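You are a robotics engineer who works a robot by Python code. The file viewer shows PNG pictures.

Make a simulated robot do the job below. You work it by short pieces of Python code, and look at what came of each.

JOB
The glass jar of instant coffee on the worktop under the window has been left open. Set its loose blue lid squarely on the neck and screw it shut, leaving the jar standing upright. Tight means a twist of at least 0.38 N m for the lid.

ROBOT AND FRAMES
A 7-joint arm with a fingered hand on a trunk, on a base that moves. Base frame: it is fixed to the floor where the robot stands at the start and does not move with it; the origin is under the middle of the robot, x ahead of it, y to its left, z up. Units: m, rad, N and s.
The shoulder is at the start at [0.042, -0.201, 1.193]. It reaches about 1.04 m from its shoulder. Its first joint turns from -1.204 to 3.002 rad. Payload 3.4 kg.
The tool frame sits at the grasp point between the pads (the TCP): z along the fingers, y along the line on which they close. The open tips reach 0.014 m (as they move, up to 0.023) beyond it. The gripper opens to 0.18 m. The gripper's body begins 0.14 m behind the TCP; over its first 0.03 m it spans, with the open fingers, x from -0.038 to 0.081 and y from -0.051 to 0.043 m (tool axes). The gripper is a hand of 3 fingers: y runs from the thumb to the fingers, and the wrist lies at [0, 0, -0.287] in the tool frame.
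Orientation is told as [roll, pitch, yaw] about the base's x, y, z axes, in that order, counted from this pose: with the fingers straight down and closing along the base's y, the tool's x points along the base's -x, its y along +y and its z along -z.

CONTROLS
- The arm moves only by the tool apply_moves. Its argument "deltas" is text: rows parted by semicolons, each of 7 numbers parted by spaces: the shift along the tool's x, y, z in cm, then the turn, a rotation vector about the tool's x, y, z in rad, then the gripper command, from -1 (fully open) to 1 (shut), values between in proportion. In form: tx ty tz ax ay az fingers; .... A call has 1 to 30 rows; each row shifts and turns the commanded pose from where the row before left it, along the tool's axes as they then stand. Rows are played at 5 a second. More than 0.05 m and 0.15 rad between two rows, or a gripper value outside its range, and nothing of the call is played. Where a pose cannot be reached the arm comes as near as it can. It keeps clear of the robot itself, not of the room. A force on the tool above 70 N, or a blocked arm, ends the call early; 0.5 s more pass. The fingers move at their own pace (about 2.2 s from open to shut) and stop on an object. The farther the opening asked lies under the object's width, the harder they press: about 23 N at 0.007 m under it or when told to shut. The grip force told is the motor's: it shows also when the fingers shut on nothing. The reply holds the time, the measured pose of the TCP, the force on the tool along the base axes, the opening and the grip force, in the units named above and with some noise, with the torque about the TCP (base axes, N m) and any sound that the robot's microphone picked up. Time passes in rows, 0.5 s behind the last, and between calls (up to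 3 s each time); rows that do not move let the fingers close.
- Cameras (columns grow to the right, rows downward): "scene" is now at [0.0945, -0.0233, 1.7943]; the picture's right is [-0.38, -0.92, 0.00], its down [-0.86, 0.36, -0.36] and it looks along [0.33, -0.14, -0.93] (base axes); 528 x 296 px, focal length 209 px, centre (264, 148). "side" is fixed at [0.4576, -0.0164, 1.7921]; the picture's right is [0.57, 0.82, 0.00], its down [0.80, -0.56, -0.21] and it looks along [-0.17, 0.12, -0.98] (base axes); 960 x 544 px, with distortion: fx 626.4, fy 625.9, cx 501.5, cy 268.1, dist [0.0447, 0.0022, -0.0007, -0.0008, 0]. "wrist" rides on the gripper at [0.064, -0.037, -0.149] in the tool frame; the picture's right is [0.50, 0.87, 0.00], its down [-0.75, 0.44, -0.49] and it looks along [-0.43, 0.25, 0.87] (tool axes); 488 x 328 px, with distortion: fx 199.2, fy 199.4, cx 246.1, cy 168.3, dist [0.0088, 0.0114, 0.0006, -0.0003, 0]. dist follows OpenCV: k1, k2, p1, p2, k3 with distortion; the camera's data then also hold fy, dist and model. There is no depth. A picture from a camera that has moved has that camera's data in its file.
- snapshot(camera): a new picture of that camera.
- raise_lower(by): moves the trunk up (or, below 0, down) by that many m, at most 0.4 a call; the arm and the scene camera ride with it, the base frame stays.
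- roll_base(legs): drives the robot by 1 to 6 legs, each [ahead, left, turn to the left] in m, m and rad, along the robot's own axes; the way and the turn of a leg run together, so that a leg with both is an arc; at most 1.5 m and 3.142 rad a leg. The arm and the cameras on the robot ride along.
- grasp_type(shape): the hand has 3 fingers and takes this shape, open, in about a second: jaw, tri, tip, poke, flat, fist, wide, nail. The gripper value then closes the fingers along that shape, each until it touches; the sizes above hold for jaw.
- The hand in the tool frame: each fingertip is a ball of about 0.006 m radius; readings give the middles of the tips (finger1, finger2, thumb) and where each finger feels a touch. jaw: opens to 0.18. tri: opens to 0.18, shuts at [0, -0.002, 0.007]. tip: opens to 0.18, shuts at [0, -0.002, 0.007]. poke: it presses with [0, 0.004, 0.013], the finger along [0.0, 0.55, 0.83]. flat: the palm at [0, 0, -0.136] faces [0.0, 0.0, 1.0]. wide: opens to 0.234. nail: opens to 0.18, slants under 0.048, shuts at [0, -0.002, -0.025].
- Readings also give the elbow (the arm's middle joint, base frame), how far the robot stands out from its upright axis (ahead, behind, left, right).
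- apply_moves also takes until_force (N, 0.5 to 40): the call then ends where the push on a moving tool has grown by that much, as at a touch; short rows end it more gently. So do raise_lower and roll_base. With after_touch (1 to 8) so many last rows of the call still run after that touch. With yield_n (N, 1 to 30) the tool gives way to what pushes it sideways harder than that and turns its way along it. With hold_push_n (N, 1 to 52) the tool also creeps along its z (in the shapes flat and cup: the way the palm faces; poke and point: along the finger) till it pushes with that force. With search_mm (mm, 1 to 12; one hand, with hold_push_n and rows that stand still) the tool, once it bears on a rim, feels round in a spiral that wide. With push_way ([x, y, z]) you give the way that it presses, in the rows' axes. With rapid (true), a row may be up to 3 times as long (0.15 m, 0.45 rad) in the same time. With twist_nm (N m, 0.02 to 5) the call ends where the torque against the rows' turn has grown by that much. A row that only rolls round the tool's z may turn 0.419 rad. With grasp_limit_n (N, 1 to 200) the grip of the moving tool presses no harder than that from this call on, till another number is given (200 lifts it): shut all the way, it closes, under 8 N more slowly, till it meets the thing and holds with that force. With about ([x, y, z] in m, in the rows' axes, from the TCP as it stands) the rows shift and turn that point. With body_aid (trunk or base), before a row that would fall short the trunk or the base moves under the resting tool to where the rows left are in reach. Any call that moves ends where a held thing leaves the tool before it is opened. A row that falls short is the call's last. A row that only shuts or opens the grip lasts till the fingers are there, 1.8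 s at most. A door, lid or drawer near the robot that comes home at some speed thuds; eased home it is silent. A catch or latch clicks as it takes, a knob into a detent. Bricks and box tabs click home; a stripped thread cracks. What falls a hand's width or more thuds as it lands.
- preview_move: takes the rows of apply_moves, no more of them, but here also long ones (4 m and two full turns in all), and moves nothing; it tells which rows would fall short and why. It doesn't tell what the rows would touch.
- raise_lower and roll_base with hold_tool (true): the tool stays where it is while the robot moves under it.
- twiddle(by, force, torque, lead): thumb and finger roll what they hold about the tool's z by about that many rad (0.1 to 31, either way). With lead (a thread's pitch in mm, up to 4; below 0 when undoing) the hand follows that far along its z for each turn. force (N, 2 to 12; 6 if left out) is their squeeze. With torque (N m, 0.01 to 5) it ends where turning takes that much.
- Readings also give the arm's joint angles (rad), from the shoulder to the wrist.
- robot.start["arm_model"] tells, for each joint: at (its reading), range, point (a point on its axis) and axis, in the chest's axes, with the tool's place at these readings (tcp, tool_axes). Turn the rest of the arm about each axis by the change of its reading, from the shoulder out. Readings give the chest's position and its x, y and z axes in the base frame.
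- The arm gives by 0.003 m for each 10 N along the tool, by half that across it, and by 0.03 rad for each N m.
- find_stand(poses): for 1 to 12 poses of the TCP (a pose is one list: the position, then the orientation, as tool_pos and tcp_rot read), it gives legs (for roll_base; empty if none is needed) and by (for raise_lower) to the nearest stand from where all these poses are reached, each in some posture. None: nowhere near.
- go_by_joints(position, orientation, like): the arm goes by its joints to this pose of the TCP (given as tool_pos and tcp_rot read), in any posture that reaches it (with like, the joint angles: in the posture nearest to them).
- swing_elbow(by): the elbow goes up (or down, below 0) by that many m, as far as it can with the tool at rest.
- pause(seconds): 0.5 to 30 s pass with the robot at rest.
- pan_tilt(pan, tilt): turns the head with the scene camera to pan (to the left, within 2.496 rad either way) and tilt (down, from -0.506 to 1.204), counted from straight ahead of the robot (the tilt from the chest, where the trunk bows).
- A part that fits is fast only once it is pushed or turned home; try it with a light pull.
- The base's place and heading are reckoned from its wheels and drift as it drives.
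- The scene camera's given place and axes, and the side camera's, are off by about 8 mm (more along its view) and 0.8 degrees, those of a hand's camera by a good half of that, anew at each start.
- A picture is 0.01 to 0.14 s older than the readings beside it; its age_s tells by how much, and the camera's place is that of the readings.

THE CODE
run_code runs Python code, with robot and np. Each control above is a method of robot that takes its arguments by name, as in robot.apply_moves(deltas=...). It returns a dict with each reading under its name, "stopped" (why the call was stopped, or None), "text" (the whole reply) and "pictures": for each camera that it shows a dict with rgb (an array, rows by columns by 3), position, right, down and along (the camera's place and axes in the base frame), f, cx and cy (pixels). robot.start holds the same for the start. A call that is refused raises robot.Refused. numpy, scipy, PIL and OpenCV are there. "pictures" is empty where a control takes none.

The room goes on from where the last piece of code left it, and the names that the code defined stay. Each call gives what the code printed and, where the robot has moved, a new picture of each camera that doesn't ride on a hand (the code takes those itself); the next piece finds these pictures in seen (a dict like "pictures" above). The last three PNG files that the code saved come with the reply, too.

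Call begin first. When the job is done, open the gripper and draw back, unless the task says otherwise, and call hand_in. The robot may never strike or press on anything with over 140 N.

Request:
begin()

```text
The code runs in /workdir/runs/start0.
t: 0.0
tool_pos: [0.3519, 0.2689, 1.148]
tcp_rot: [0.001, 0.0, 0.0]
force: [-0.4, -0.9, -0.6]
moment: [-0.01, 0.01, -0.02]
grip_width: 0.1799
finger_force: 0.1
shape: jaw
fingertips: [[0.0832, 0.0472, 0.007], [-0.0834, 0.0481, 0.0068], [0.0, -0.0961, 0.0073]]
joint angles: [1.841, -0.298, -1.059, 1.6, 1.792, -2.009, 0.426]
elbow: [0.3894, -0.0602, 1.2775]
trunk travel left (down, up): [-0.3, 0.242]
robot x, y, heading: [-0.0036, 0.0035, -0.001]
stands out: [0.463, 0.256, 0.326, 0.275]
chest position: [0.0254, -0.0009, 1.1929]
chest axes: [[0.9972, 0.0, -0.0751], [0.0, 1.0, 0.0003], [0.0751, -0.0003, 0.9972]]
head pan, tilt: [-0.391, 1.201]
at 0 s; pictures: scene, side
```

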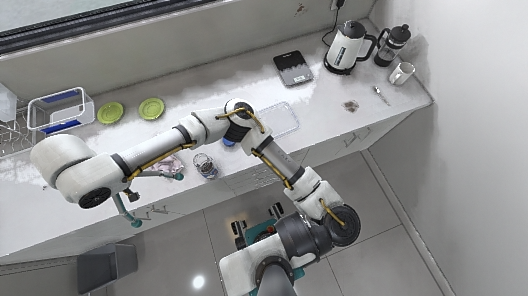

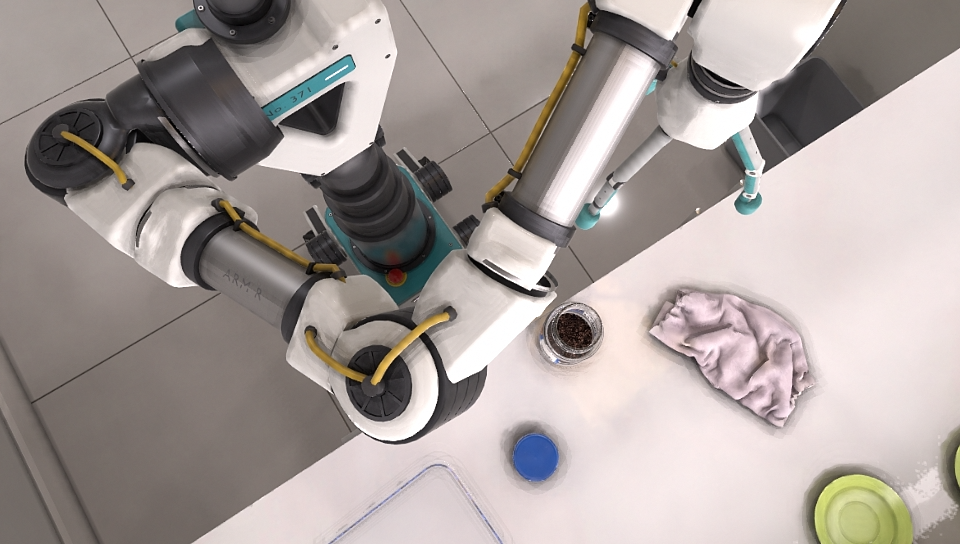

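```python
import numpy as np, cv2
from PIL import Image
s=robot.start
for k,v in s.items():
    if k not in('pictures','text'): print(k,v)
for c,p in s['pictures'].items():
    print(c,{k:v for k,v in p.items() if k!='rgb'})
w=robot.snapshot(camera='wrist')
print(w.keys())
pw=w['pictures']['wrist']
print({k:v for k,v in pw.items() if k!='rgb'})
Image.fromarray(pw['rgb']).resize((976,656),Image.LANCZOS).save('w.png')
Image.fromarray(s['pictures']['side']['rgb'][270:510,470:670]).resize((800,960),Image.LANCZOS).save('a.png')
Image.fromarray(s['pictures']['scene']['rgb']).resize((1584,888),Image.LANCZOS).save('b.png')
```

```text
stopped None
t 0.0
tool_pos [0.3519, 0.2689, 1.148]
tcp_rot [0.001, 0.0, 0.0]
force [-0.4, -0.9, -0.6]
moment [-0.01, 0.01, -0.02]
grip_width 0.1799
finger_force 0.1
shape jaw
fingertips [[0.0832, 0.0472, 0.007], [-0.0834, 0.0481, 0.0068], [0.0, -0.0961, 0.0073]]
joint angles [1.841, -0.298, -1.059, 1.6, 1.792, -2.009, 0.426]
elbow [0.3894, -0.0602, 1.2775]
trunk travel left (down, up) [-0.3, 0.242]
robot x, y, heading [-0.0036, 0.0035, -0.001]
stands out [0.463, 0.256, 0.326, 0.275]
chest position [0.0254, -0.0009, 1.1929]
chest axes [[0.9972, 0.0, -0.0751], [0.0, 1.0, 0.0003], [0.0751, -0.0003, 0.9972]]
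head pan, tilt [-0.391, 1.201]
arm_model {'at': [1.84062, -0.2981, -1.05941, 1.60082, 1.7921, -2.00922, 0.42569], 'range': [[-1.15192, 2.96706], [-0.40143, 2.56563], [-2.56563, 2.56563], [0.03491, 2.51327], [-2.86234, 2.86234], [-2.00713, 2.00713], [-3.00197, 3.00197]], 'point': [[0.0163, -0.1257, 0.0004], [0.0163, -0.2006, 0.0004], [0.1226, -0.1667, 0.0302], [0.3584, -0.0608, 0.1125], [0.3414, 0.0431, 0.1659], [0.3035, 0.2697, 0.2658], [0.3078, 0.2697, 0.2109]], 'axis': [[0.0, -1.0, 0.0003], [0.2696, -0.0003, -0.963], [0.9205, 0.2938, 0.2576], [-0.0966, -0.4676, 0.8787], [-0.4061, 0.8245, 0.3941], [0.9078, 0.4136, 0.0701], [0.0771, -0.0003, -0.997]], 'slides': [False, False, False, False, False, False, False], 'tcp': [0.3257, 0.2696, -0.0206], 'tool_axes': [[-0.997, -0.0008, -0.0771], [-0.0007, 1.0, -0.0004], [0.0771, -0.0003, -0.997]]}
scene {'position': array([ 0.0945, -0.0233,  1.7943]), 'right': array([-3.815e-01, -9.244e-01,  9.000e-04]), 'down': array([-0.8627,  0.3557, -0.3596]), 'along': array([ 0.3321, -0.138 , -0.9331]), 'f': 208.7, 'cx': 264.0, 'cy': 148.0, 'age_s': 0.053}
wrist {'position': array([0.2872, 0.2329, 1.2956]), 'right': array([-5.013e-01,  8.653e-01,  2.000e-04]), 'down': array([0.7536, 0.4364, 0.4916]), 'along': array([ 0.4254,  0.2466, -0.8708]), 'f': 199.2, 'cx': 246.1, 'cy': 168.3, 'fy': 199.4, 'dist': array([ 0.0088,  0.0114,  0.0006, -0.0003,  0.    ]), 'model': 'radial', 'age_s': 0.046}
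side {'position': array([ 0.4576, -0.0164,  1.7921]), 'right': array([0.5713, 0.8208, 0.    ]), 'down': array([ 0.8024, -0.5585, -0.2101]), 'along': array([-0.1725,  0.12  , -0.9777]), 'f': 626.4, 'cx': 501.5, 'cy': 268.1, 'fy': 625.9, 'dist': array([ 0.0447,  0.0022, -0.0007, -0.0008,  0.    ]), 'model': 'radial', 'age_s': 0.062}
dict_keys(['stopped', 'text', 'taken', 'pictures'])
{'position': array([0.2872, 0.2329, 1.2956]), 'right': array([-5.013e-01,  8.653e-01,  2.000e-04]), 'down': array([0.7536, 0.4364, 0.4916]), 'along': array([ 0.4254,  0.2466, -0.8708]), 'f': 199.2, 'cx': 246.1, 'cy': 168.3, 'fy': 199.4, 'dist': array([ 0.0088,  0.0114,  0.0006, -0.0003,  0.    ]), 'model': 'radial', 'age_s': 0.046}
at 0 s; pictures: w.png, a.png, b.png
```

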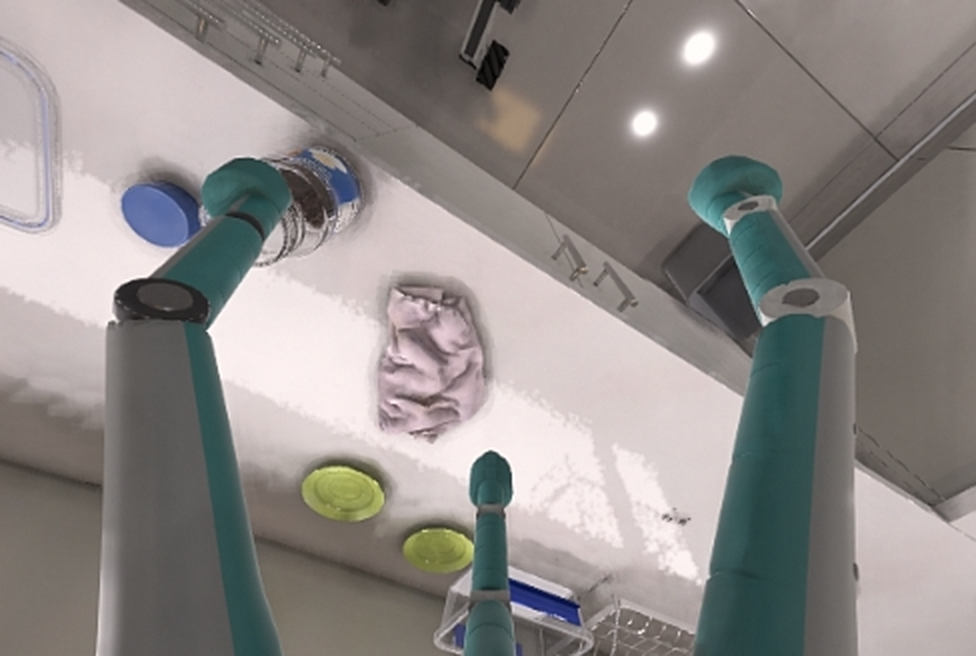

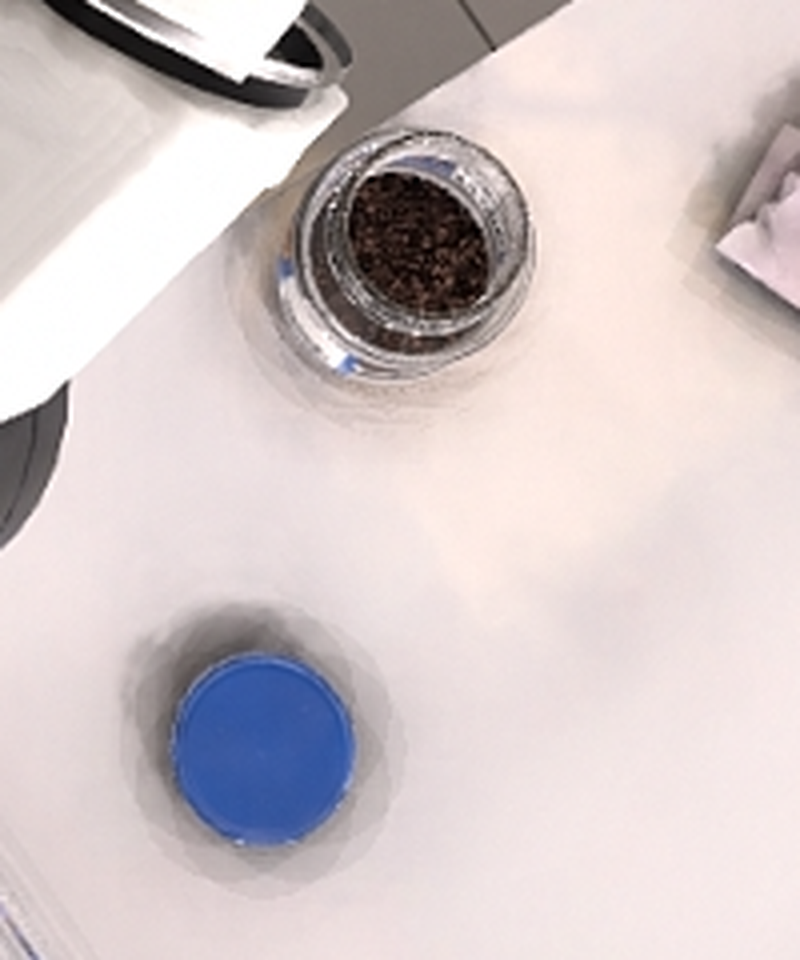

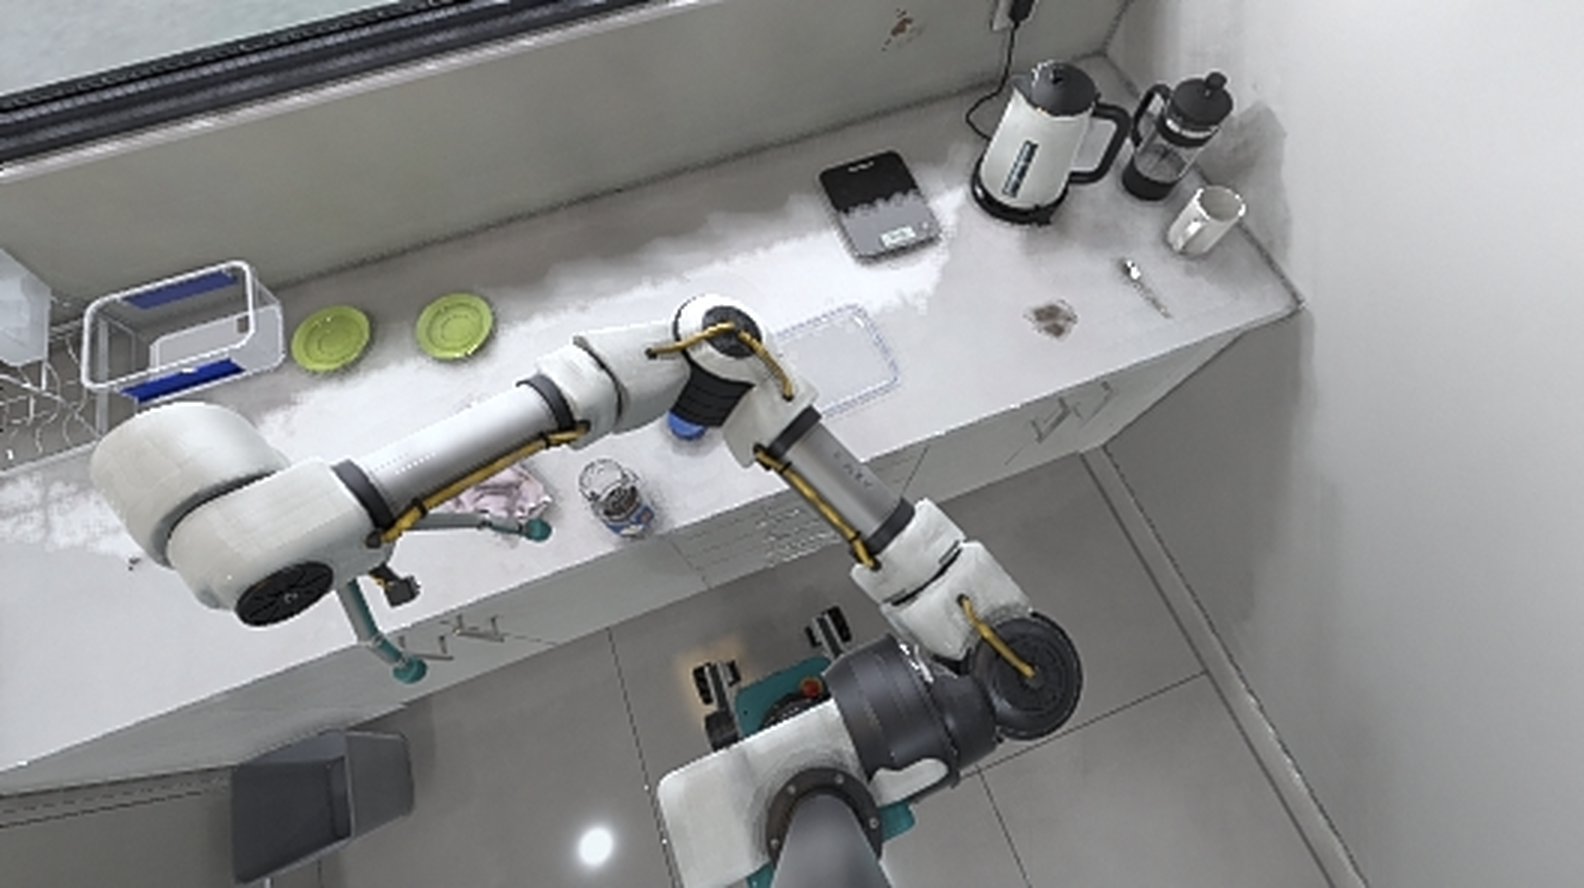

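```python
from scipy.spatial.transform import Rotation as Rot
def ray(p,u,v):
    K=np.array([[p['f'],0,p['cx']],[0,p.get('fy',p['f']),p['cy']],[0,0,1]])
    d=np.array(p.get('dist',np.zeros(5)),float)
    xy=cv2.undistortPoints(np.array([[[u,v]]],float),K,d)[0,0]
    r=xy[0]*np.array(p['right'])+xy[1]*np.array(p['down'])+np.array(p['along'])
    return np.array(p['position'],float),r/np.linalg.norm(r)
def proj(p,P):
    P=np.atleast_2d(np.array(P,float))-p['position']
    C=np.stack([P@p['right'],P@p['down'],P@p['along']],1)
    K=np.array([[p['f'],0,p['cx']],[0,p.get('fy',p['f']),p['cy']],[0,0,1]])
    return cv2.projectPoints(C,np.zeros(3),np.zeros(3),K,np.array(p.get('dist',np.zeros(5)),float))[0][:,0]
def onz(p,u,v,z):
    o,r=ray(p,u,v); return o+r*(z-o[2])/r[2]
def tri(*obs):
    A=np.zeros((3,3));b=np.zeros(3);rs=[]
    for p,u,v in obs:
        o,r=ray(p,u,v);M=np.eye(3)-np.outer(r,r);A+=M;b+=M@o;rs.append((o,M))
    X=np.linalg.solve(A,b)
    return X.round(4),[round(float(np.linalg.norm(M@(X-o))),4) for o,M in rs]
S0=s['pictures']['side'];C0=s['pictures']['scene'];W0=pw
print('lid',tri((S0,535.7,457),(W0,79,106)))
print('plate',tri((S0,862,521),(W0,171,246),(C0,151.5,108.5)))
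print('neck',tri((S0,577,328),(C0,201.5,160.5)))
for z in (0.85,0.88,0.9,0.92):
    print(z,onz(S0,535.7,457,z),onz(S0,569,336,z), onz(S0,190,544,z),onz(S0,960,47,z))
```

```text
lid (array([ 0.5451, -0.0206,  0.8641]), [0.002, 0.002])
plate (array([0.8617, 0.2951, 0.8611]), [0.0079, 0.005, 0.0088])
neck (array([0.4354, 0.1175, 0.9698]), [0.0025, 0.0025])
0.85 [ 0.54806468 -0.01935531  0.85      ] [0.43502547 0.12281917 0.85      ] [ 0.3660804  -0.47634186  0.85      ] [0.4151048  0.91611958 0.85      ]
0.88 [ 0.54518395 -0.01926121  0.88      ] [0.43574433 0.1183859  0.88      ] [ 0.36899473 -0.46169558  0.88      ] [0.41645801 0.88642466 0.88      ]
0.9 [ 0.54326346 -0.01919847  0.9       ] [0.43622357 0.1154304  0.9       ] [ 0.37093761 -0.4519314   0.9       ] [0.41736015 0.86662804 0.9       ]
0.92 [ 0.54134297 -0.01913573  0.92      ] [0.43670281 0.11247489 0.92      ] [ 0.3728805  -0.44216722  0.92      ] [0.41826229 0.84683143 0.92      ]
at 0 s; pictures: none, as the robot has not moved
```

```python
R0=np.diag([-1.,1,-1])
def Rof(rpy): return Rot.from_euler('xyz',rpy).as_matrix()@R0
st={'r':s,'g':-1.0}
def upd(r):
    if 'tool_pos' in r: st['r']=r
    return r
def pose():
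    r=st['r']; return np.array(r['tool_pos']),Rof(r['tcp_rot'])
def rows_to(P,rpy=None,g=None,step=0.03,astep=0.12,frm=None):
    p,R=pose() if frm is None else frm
    Rt=R if rpy is None else (Rof(rpy) if np.ndim(rpy)==1 else rpy)
    g=st['g'] if g is None else g
    d=np.array(P,float)-p
    rv=Rot.from_matrix(R.T@Rt).as_rotvec()
    n=int(max(1,np.ceil(np.linalg.norm(d)/step),np.ceil(np.linalg.norm(rv)/astep)))
    out=[];Rc=R.copy()
    for i in range(n):
        t=Rc.T@d/n*100
        out.append(list(t)+list(rv/n)+[g])
        Rc=Rc@Rot.from_rotvec(rv/n).as_matrix()
    return out
def txt(rows): return '; '.join(' '.join('%.5f'%x for x in r) for r in rows)
def brief(r):
    keys=['t','tool_pos','tcp_rot','force','moment','grip_width','finger_force','joint angles','stopped']
    print({k:r.get(k) for k in keys})
def play(rows,verbose=True,**kw):
    r=upd(robot.apply_moves(deltas=txt(rows),**kw)); st['g']=rows[-1][6]
    if verbose=='full': print(r['text'])
    elif verbose: brief(r)
    return r
def go(P,rpy=None,g=None,step=0.03,astep=0.12,verbose=True,**kw):
    rows=rows_to(P,rpy,g,step,astep)
    for i in range(0,len(rows),30):
        r=play(rows[i:i+30],verbose,**kw)
        if r['stopped']: break
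    return r
def snap(c): return robot.snapshot(camera=c)['pictures'][c]
def save(p,name,box=None,sc=2):
    a=p['rgb']
    if box: a=a[box[1]:box[3],box[0]:box[2]]
    Image.fromarray(a).resize((int(a.shape[1]*sc),int(a.shape[0]*sc)),Image.BICUBIC).save(name)
print(robot.preview_move(deltas=txt(rows_to([0.5,0.08,1.1],[0,0,0])))['text'])
print(robot.preview_move(deltas=txt(rows_to([0.545,-0.02,0.87],[0,0,0])))['text'])
print(robot.preview_move(deltas=txt(rows_to([0.435,0.117,0.98],[0,0,0])))['text'])
```

```text
every row is in reach
fingertips at the last pose, as now bent (base frame): [[0.416, 0.128, 1.093], [0.582, 0.128, 1.093], [0.5, -0.016, 1.093]]
every row is in reach
fingertips at the last pose, as now bent (base frame): [[0.462, 0.028, 0.863], [0.628, 0.028, 0.863], [0.545, -0.116, 0.863]]
every row is in reach
fingertips at the last pose, as now bent (base frame): [[0.351, 0.165, 0.973], [0.517, 0.165, 0.973], [0.434, 0.021, 0.973]]
at 0 s; pictures: scene, side
```

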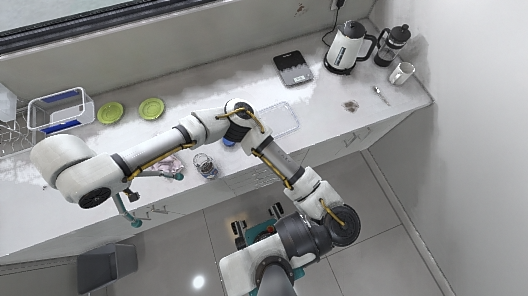

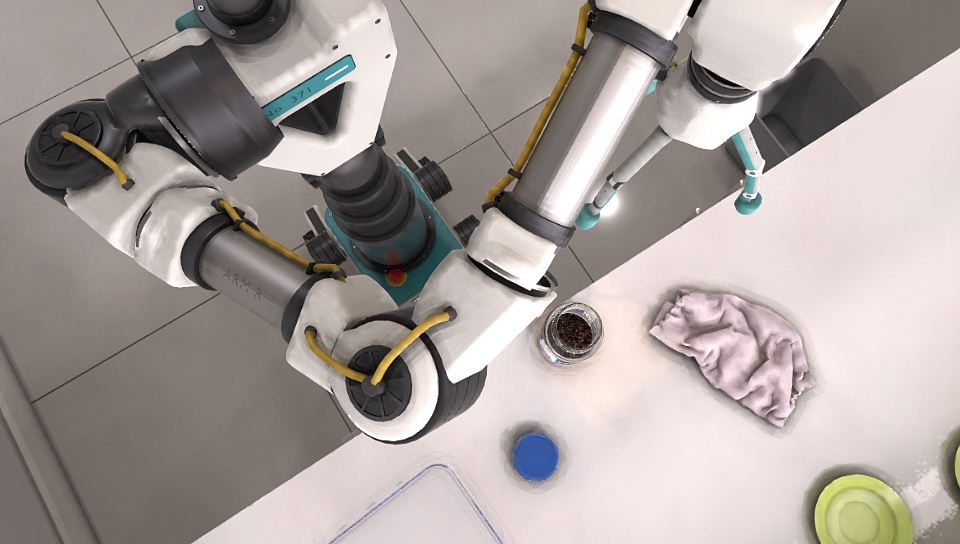

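```python
V={}
go([0.44,0.2,1.1],[0,0,0]);V['a']=snap('wrist');save(V['a'],'a.png')
go([0.44,0.117,1.06],[0,0,0]);V['b']=snap('wrist');save(V['b'],'b.png')
go([0.545,-0.02,1.06],[0,0,0]);V['c']=snap('wrist');save(V['c'],'c.png')
```

```text
{'t': 2.4, 'tool_pos': [0.4379, 0.2012, 1.0995], 'tcp_rot': [0.002, 0.0, 0.0], 'force': [0.1, 0.3, 0.2], 'moment': [0.0, -0.01, -0.04], 'grip_width': 0.1799, 'finger_force': 0.0, 'joint angles': [1.969, -0.028, -1.365, 1.665, 1.916, -1.726, 0.182], 'stopped': None}
{'t': 3.8, 'tool_pos': [0.4414, 0.1173, 1.0608], 'tcp_rot': [0.002, 0.0, 0.002], 'force': [-0.2, 0.0, 0.7], 'moment': [0.0, -0.02, 0.0], 'grip_width': 0.1799, 'finger_force': 0.0, 'joint angles': [1.943, 0.192, -1.396, 1.911, 1.916, -1.684, 0.192], 'stopped': None}
{'t': 5.8, 'tool_pos': [0.5409, -0.023, 1.0601], 'tcp_rot': [-0.005, -0.001, 0.002], 'force': [-1.1, -0.7, -0.8], 'moment': [0.0, -0.01, -0.02], 'grip_width': 0.1799, 'finger_force': 0.0, 'joint angles': [1.831, 0.469, -1.421, 1.852, 1.806, -1.756, -0.155], 'stopped': None}
at 6 s; pictures: scene, side, a.png, b.png, c.png
```

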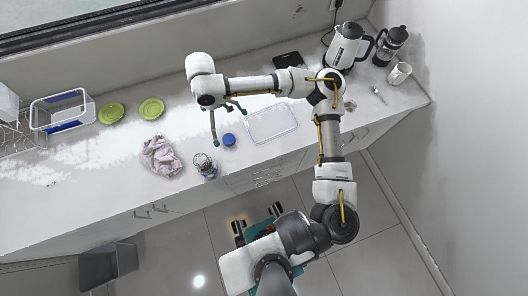

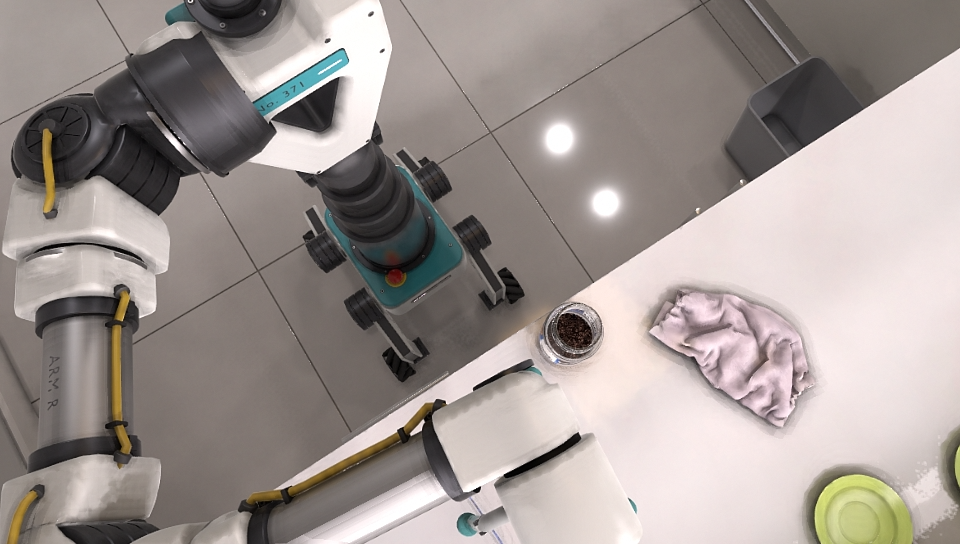

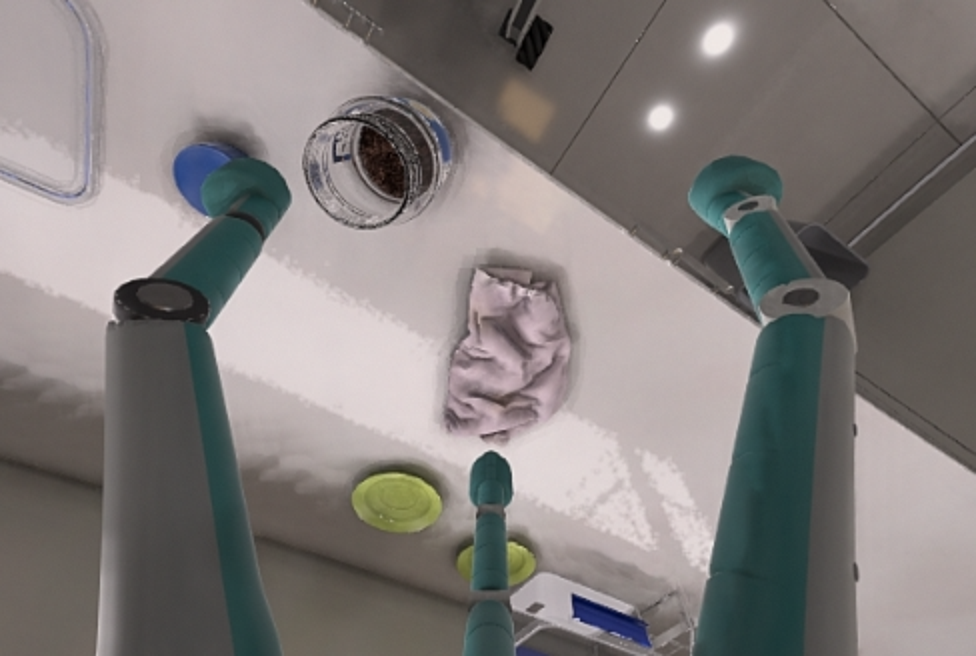

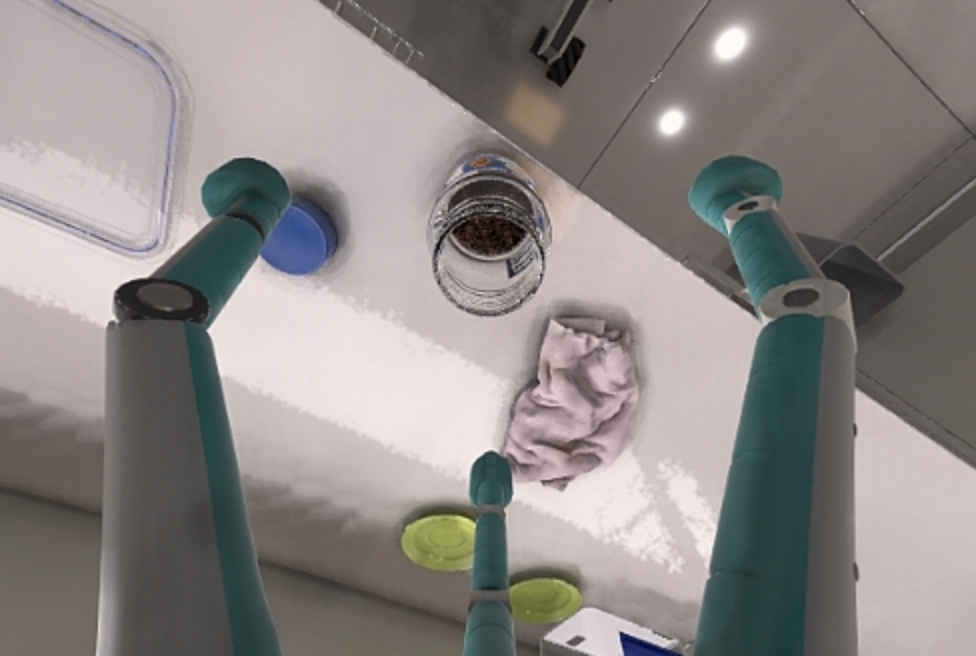

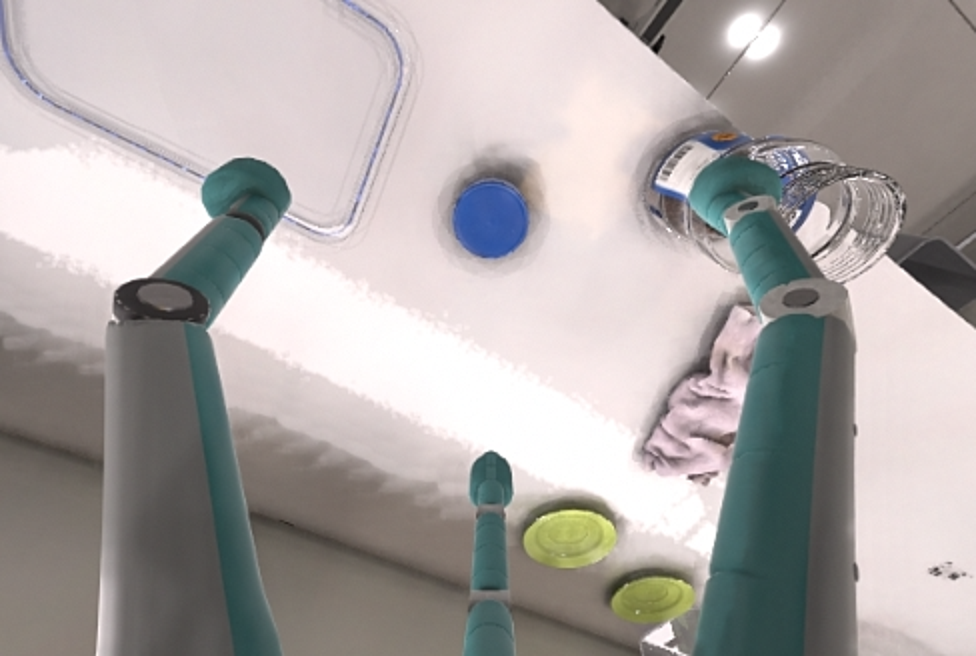

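```python
save(V['a'],'a.png',(140,35,240,125),9)
save(V['b'],'b.png',(200,65,300,165),9)
save(V['c'],'c.png',(310,45,470,155),7)
for k in V: print(k,V[k]['position'],V[k]['along'])
print(st['r']['text'])
```

```text
a [0.3751 0.1651 1.2473] [ 0.4234  0.2472 -0.8715]
b [0.3778 0.0806 1.2106] [ 0.4259  0.2487 -0.8699]
c [ 0.4788 -0.0585  1.2085] [ 0.4254  0.2427 -0.8719]
t: 5.8
tool_pos: [0.5409, -0.023, 1.0601]
tcp_rot: [-0.005, -0.001, 0.002]
force: [-1.1, -0.7, -0.8]
moment: [0.0, -0.01, -0.02]
grip_width: 0.1799
finger_force: 0.0
shape: jaw
fingertips: [[0.0832, 0.0472, 0.007], [-0.0834, 0.0481, 0.0068], [0.0, -0.0961, 0.0073]]
joint angles: [1.831, 0.469, -1.421, 1.852, 1.806, -1.756, -0.155]
elbow: [0.3893, -0.3486, 1.2752]
joints allow a turn about the tool's z of: [3.84, -2.793]
trunk travel left (down, up): [-0.299, 0.244]
robot x, y, heading: [-0.0036, 0.0035, -0.001]
stands out: [0.635, 0.256, 0.239, 0.418]
chest position: [0.0223, -0.0029, 1.2042]
chest axes: [[0.9978, 0.0001, -0.0665], [0.0001, 1.0, 0.003], [0.0665, -0.003, 0.9978]]
head pan, tilt: [-0.391, 1.201]
at 6 s; pictures: a.png, b.png, c.png
```

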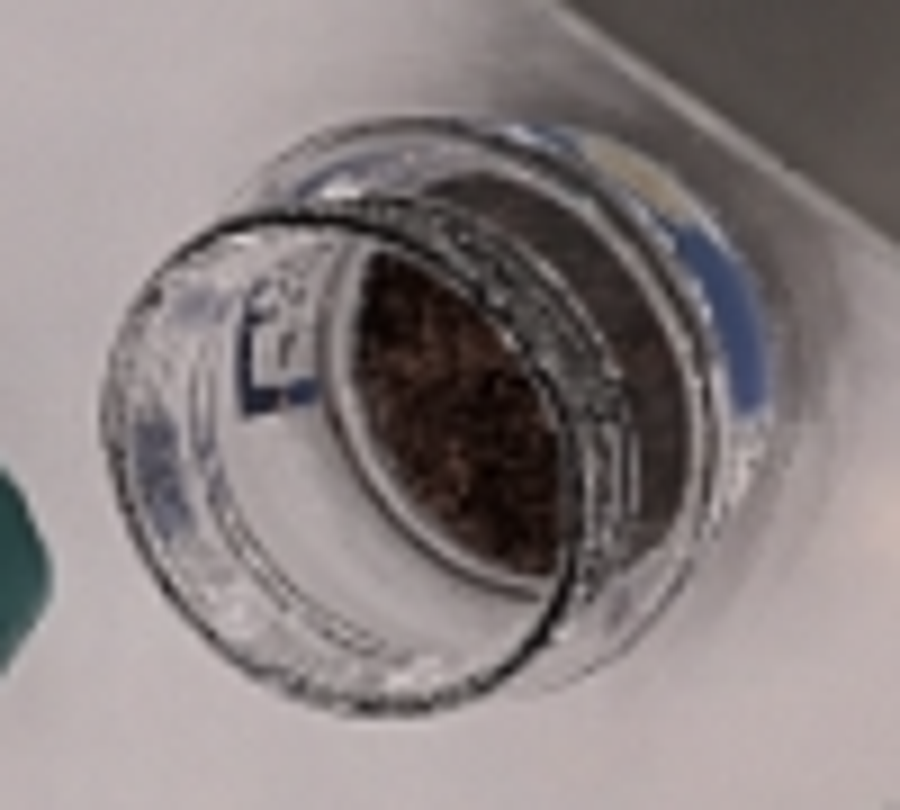

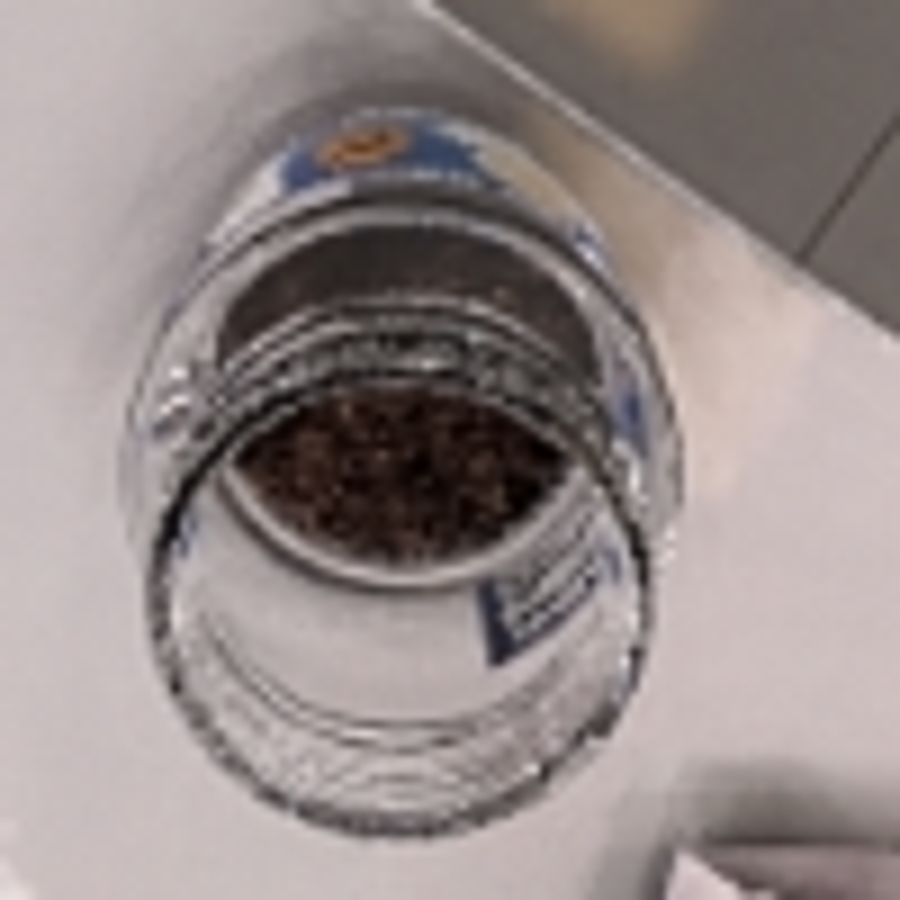

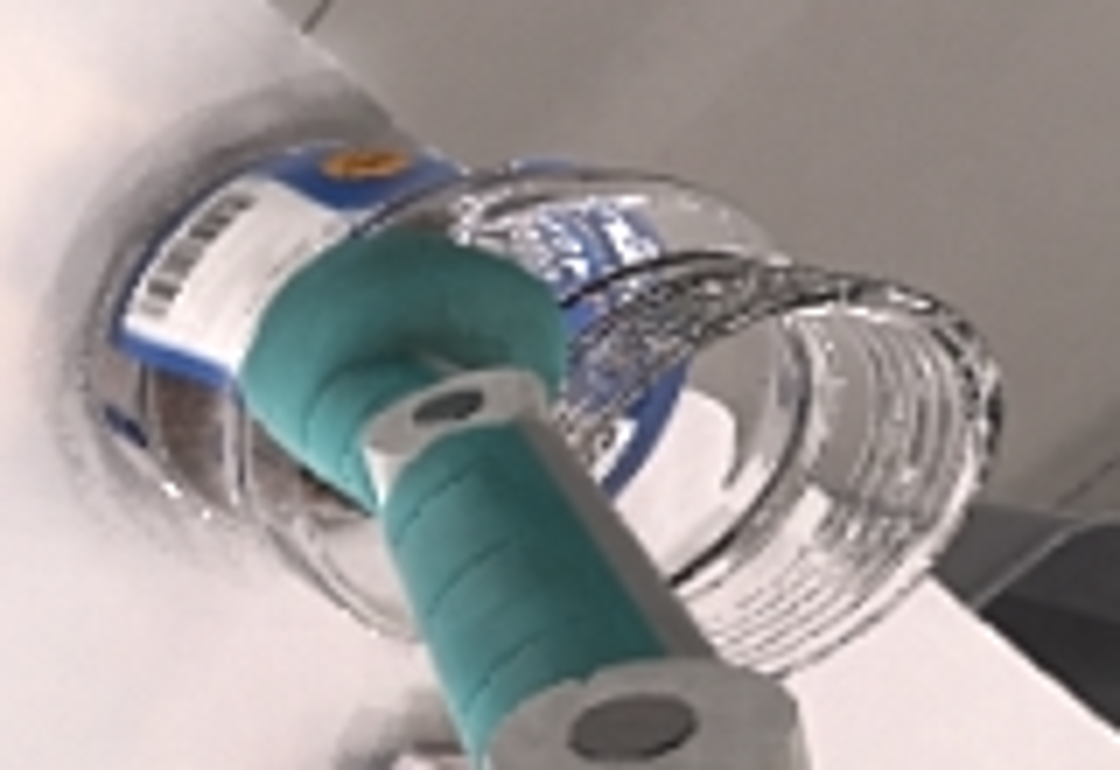

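```python
from scipy.optimize import least_squares
def px(pts,box,sc): return [((x+.5)/sc-.5+box[0],(y+.5)/sc-.5+box[1]) for x,y in pts]
rim={'a':px([(108,410),(150,290),(215,228),(290,213),(390,235),(480,290),(550,385),(575,500),(560,600),(510,665),(390,708),(290,690),(200,625),(135,530)],(140,35),9),
'b':px([(158,600),(185,500),(260,420),(400,378),(520,402),(600,470),(642,570),(635,670),(590,740),(500,805),(400,828),(290,805),(195,720)],(200,65),9),
'c':px([(850,290),(940,320),(992,410),(965,510),(900,590),(800,660),(760,310),(680,355)],(310,45),7)}
def fitc(obs,x0):
    def res(x):
        o=[]
        for p,pts in obs:
            for u,v in pts:
                Q=onz(p,u,v,x[2]); o.append(np.hypot(Q[0]-x[0],Q[1]-x[1])-x[3])
        return np.array(o)*1000
    r=least_squares(res,x0,x_scale=0.01); return r.x.round(4),np.sqrt(np.mean(r.fun**2)).round(2)
print(fitc([(V[k],rim[k]) for k in 'abc'],[.435,.117,.98,.03]))
print(fitc([(V[k],rim[k]) for k in 'ab'],[.435,.117,.98,.03]))
def bluemask(p):
    a=p['rgb'].astype(float); return (a[...,2]-a[...,0]>45)&(a[...,2]-a[...,1]>30)
go([0.545,-0.02,0.96],[0,0,0]);V['d']=snap('wrist');save(V['d'],'a.png')
print(st['r']['text'])
```

```text
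(array([0.4403, 0.1152, 1.0081, 0.0283]), np.float64(0.48))
(array([0.4402, 0.1152, 1.0082, 0.0283]), np.float64(0.52))
{'t': 7.2, 'tool_pos': [0.5467, -0.0165, 0.9593], 'tcp_rot': [0.002, 0.0, -0.007], 'force': [-0.1, 0.0, -0.3], 'moment': [0.01, 0.01, 0.04], 'grip_width': 0.1799, 'finger_force': 0.1, 'joint angles': [1.702, 0.478, -1.508, 1.902, 1.651, -1.641, -0.136], 'stopped': None}
t: 7.2
tool_pos: [0.5467, -0.0165, 0.9593]
tcp_rot: [0.002, 0.0, -0.007]
force: [-0.1, 0.0, -0.3]
moment: [0.01, 0.01, 0.04]
grip_width: 0.1799
finger_force: 0.1
shape: jaw
fingertips: [[0.0832, 0.0472, 0.007], [-0.0834, 0.0481, 0.0068], [0.0, -0.0961, 0.0073]]
joint angles: [1.702, 0.478, -1.508, 1.902, 1.651, -1.641, -0.136]
elbow: [0.3953, -0.3497, 1.2232]
joints allow a turn about the tool's z of: [3.142, -2.793]
trunk travel left (down, up): [-0.303, 0.24]
robot x, y, heading: [-0.0036, 0.0035, -0.001]
stands out: [0.64, 0.256, 0.239, 0.418]
chest position: [0.0255, -0.0037, 1.1984]
chest axes: [[0.9974, 0.0002, -0.0716], [0.0, 1.0, 0.0031], [0.0716, -0.0031, 0.9974]]
head pan, tilt: [-0.391, 1.201]
at 7 s; pictures: scene, side, a.png
```

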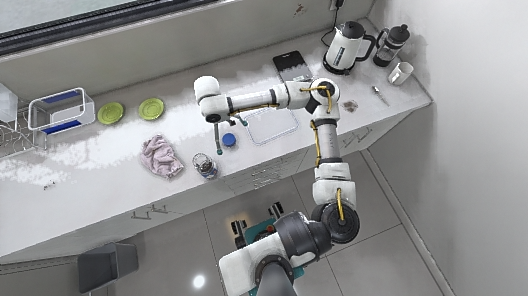

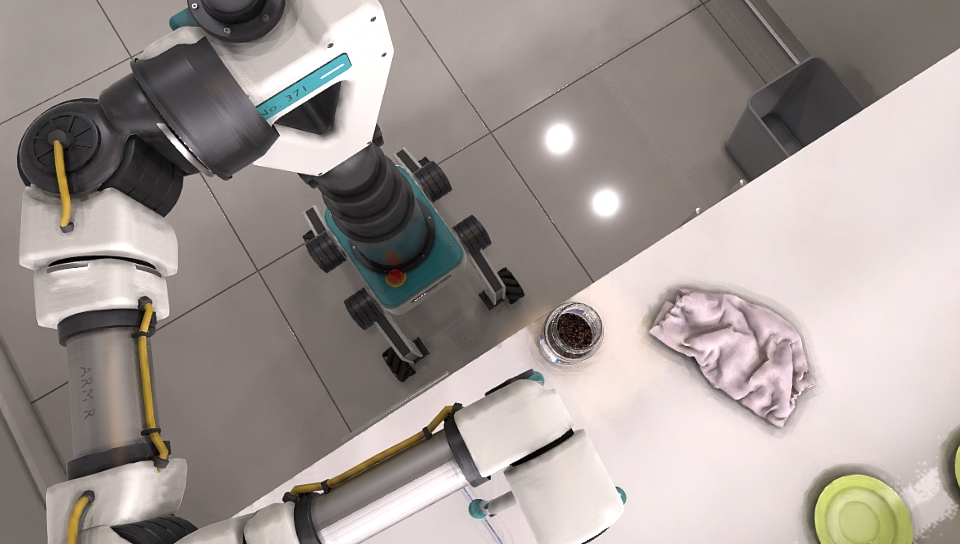

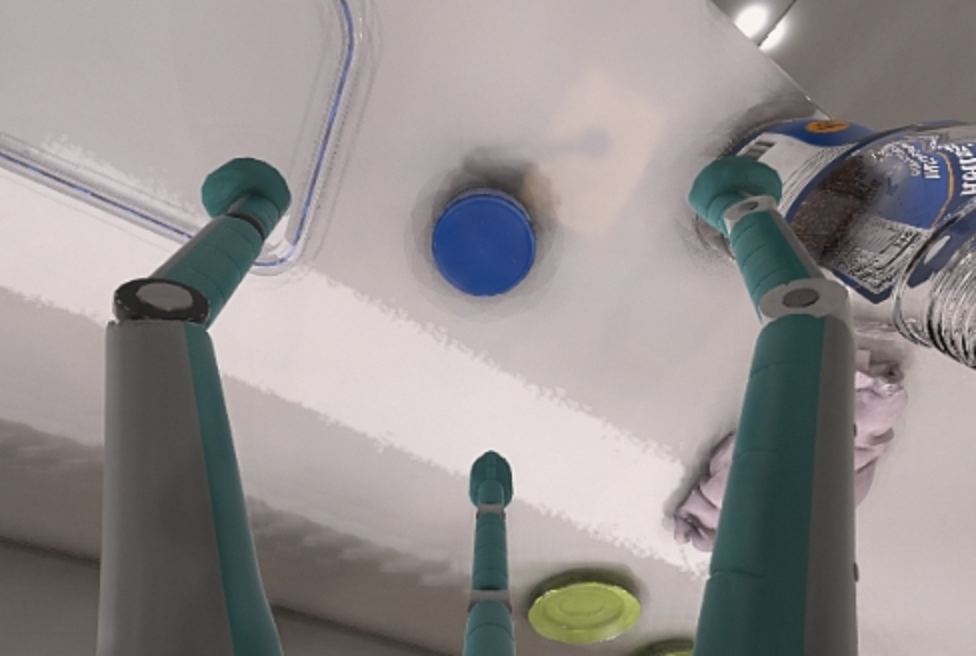

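```python
r=play([[0,0,0,0,0,0,-0.25]]*3,'full')
V['e']=snap('wrist');save(V['e'],'a.png')
go([0.545,-0.02,0.96],[0,0,1.2],astep=0.14);r=upd(robot.pause(seconds=0.5));V['f']=snap('wrist');save(V['f'],'b.png')
go([0.545,-0.02,0.96],[0,0,2.4],astep=0.14);r=upd(robot.pause(seconds=0.5));V['g']=snap('wrist');save(V['g'],'c.png')
print(r['text'])
```

```text
t: 9.0
tool_pos: [0.5472, -0.0159, 0.9594]
tcp_rot: [0.001, 0.002, -0.004]
force: [-0.5, 0.9, 0.4]
mean force: [0.03, -0.1, 0.02]
moment: [0.01, -0.03, 0.03]
grip_width: 0.1143
finger_force: 0.1
shape: jaw
fingertips: [[0.0547, 0.0312, 0.008], [-0.0537, 0.0305, 0.0082], [0.0008, -0.0629, 0.008]]
joint angles: [1.702, 0.476, -1.508, 1.902, 1.653, -1.642, -0.136]
elbow: [0.398, -0.3488, 1.2244]
joints allow a turn about the tool's z of: [3.142, -2.793]
trunk travel left (down, up): [-0.303, 0.24]
robot x, y, heading: [-0.0036, 0.0035, -0.001]
stands out: [0.626, 0.256, 0.239, 0.417]
chest position: [0.0255, -0.0035, 1.1983]
chest axes: [[0.9974, 0.0002, -0.0716], [0.0, 1.0, 0.003], [0.0716, -0.003, 0.9974]]
head pan, tilt: [-0.391, 1.201]
{'t': 11.4, 'tool_pos': [0.5461, -0.0235, 0.9613], 'tcp_rot': [0.0, -0.002, 1.2], 'force': [-0.3, 0.2, -0.4], 'moment': [0.0, -0.04, 0.03], 'grip_width': 0.1136, 'finger_force': 0.0, 'joint angles': [1.674, 0.494, -1.466, 1.918, 1.635, -1.674, -1.344], 'stopped': None}
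{'t': 14.3, 'tool_pos': [0.5458, -0.0184, 0.96], 'tcp_rot': [0.002, -0.001, 2.4], 'force': [0.3, 0.4, -0.1], 'moment': [0.01, 0.02, 0.0], 'grip_width': 0.1136, 'finger_force': 0.1, 'joint angles': [1.658, 0.482, -1.452, 1.913, 1.628, -1.689, -2.534], 'stopped': None}
t: 14.8
tool_pos: [0.5458, -0.0184, 0.96]
tcp_rot: [0.002, -0.001, 2.398]
force: [0.4, -0.3, 0.6]
mean force: [-0.02, -0.29, 0.2]
moment: [0.0, -0.03, -0.06]
grip_width: 0.1136
finger_force: 0.1
shape: jaw
fingertips: [[0.0547, 0.0312, 0.008], [-0.0539, 0.0313, 0.0075], [0.0008, -0.0629, 0.008]]
joint angles: [1.658, 0.482, -1.452, 1.913, 1.628, -1.689, -2.534]
elbow: [0.3938, -0.3497, 1.2063]
trunk travel left (down, up): [-0.303, 0.24]
robot x, y, heading: [-0.0036, 0.0035, -0.001]
stands out: [0.644, 0.256, 0.239, 0.422]
chest position: [0.0252, -0.0042, 1.1981]
chest axes: [[0.9974, 0.0002, -0.0723], [0.0, 1.0, 0.003], [0.0723, -0.003, 0.9974]]
head pan, tilt: [-0.391, 1.201]
at 15 s; pictures: scene, side, a.png, b.png, c.png
```

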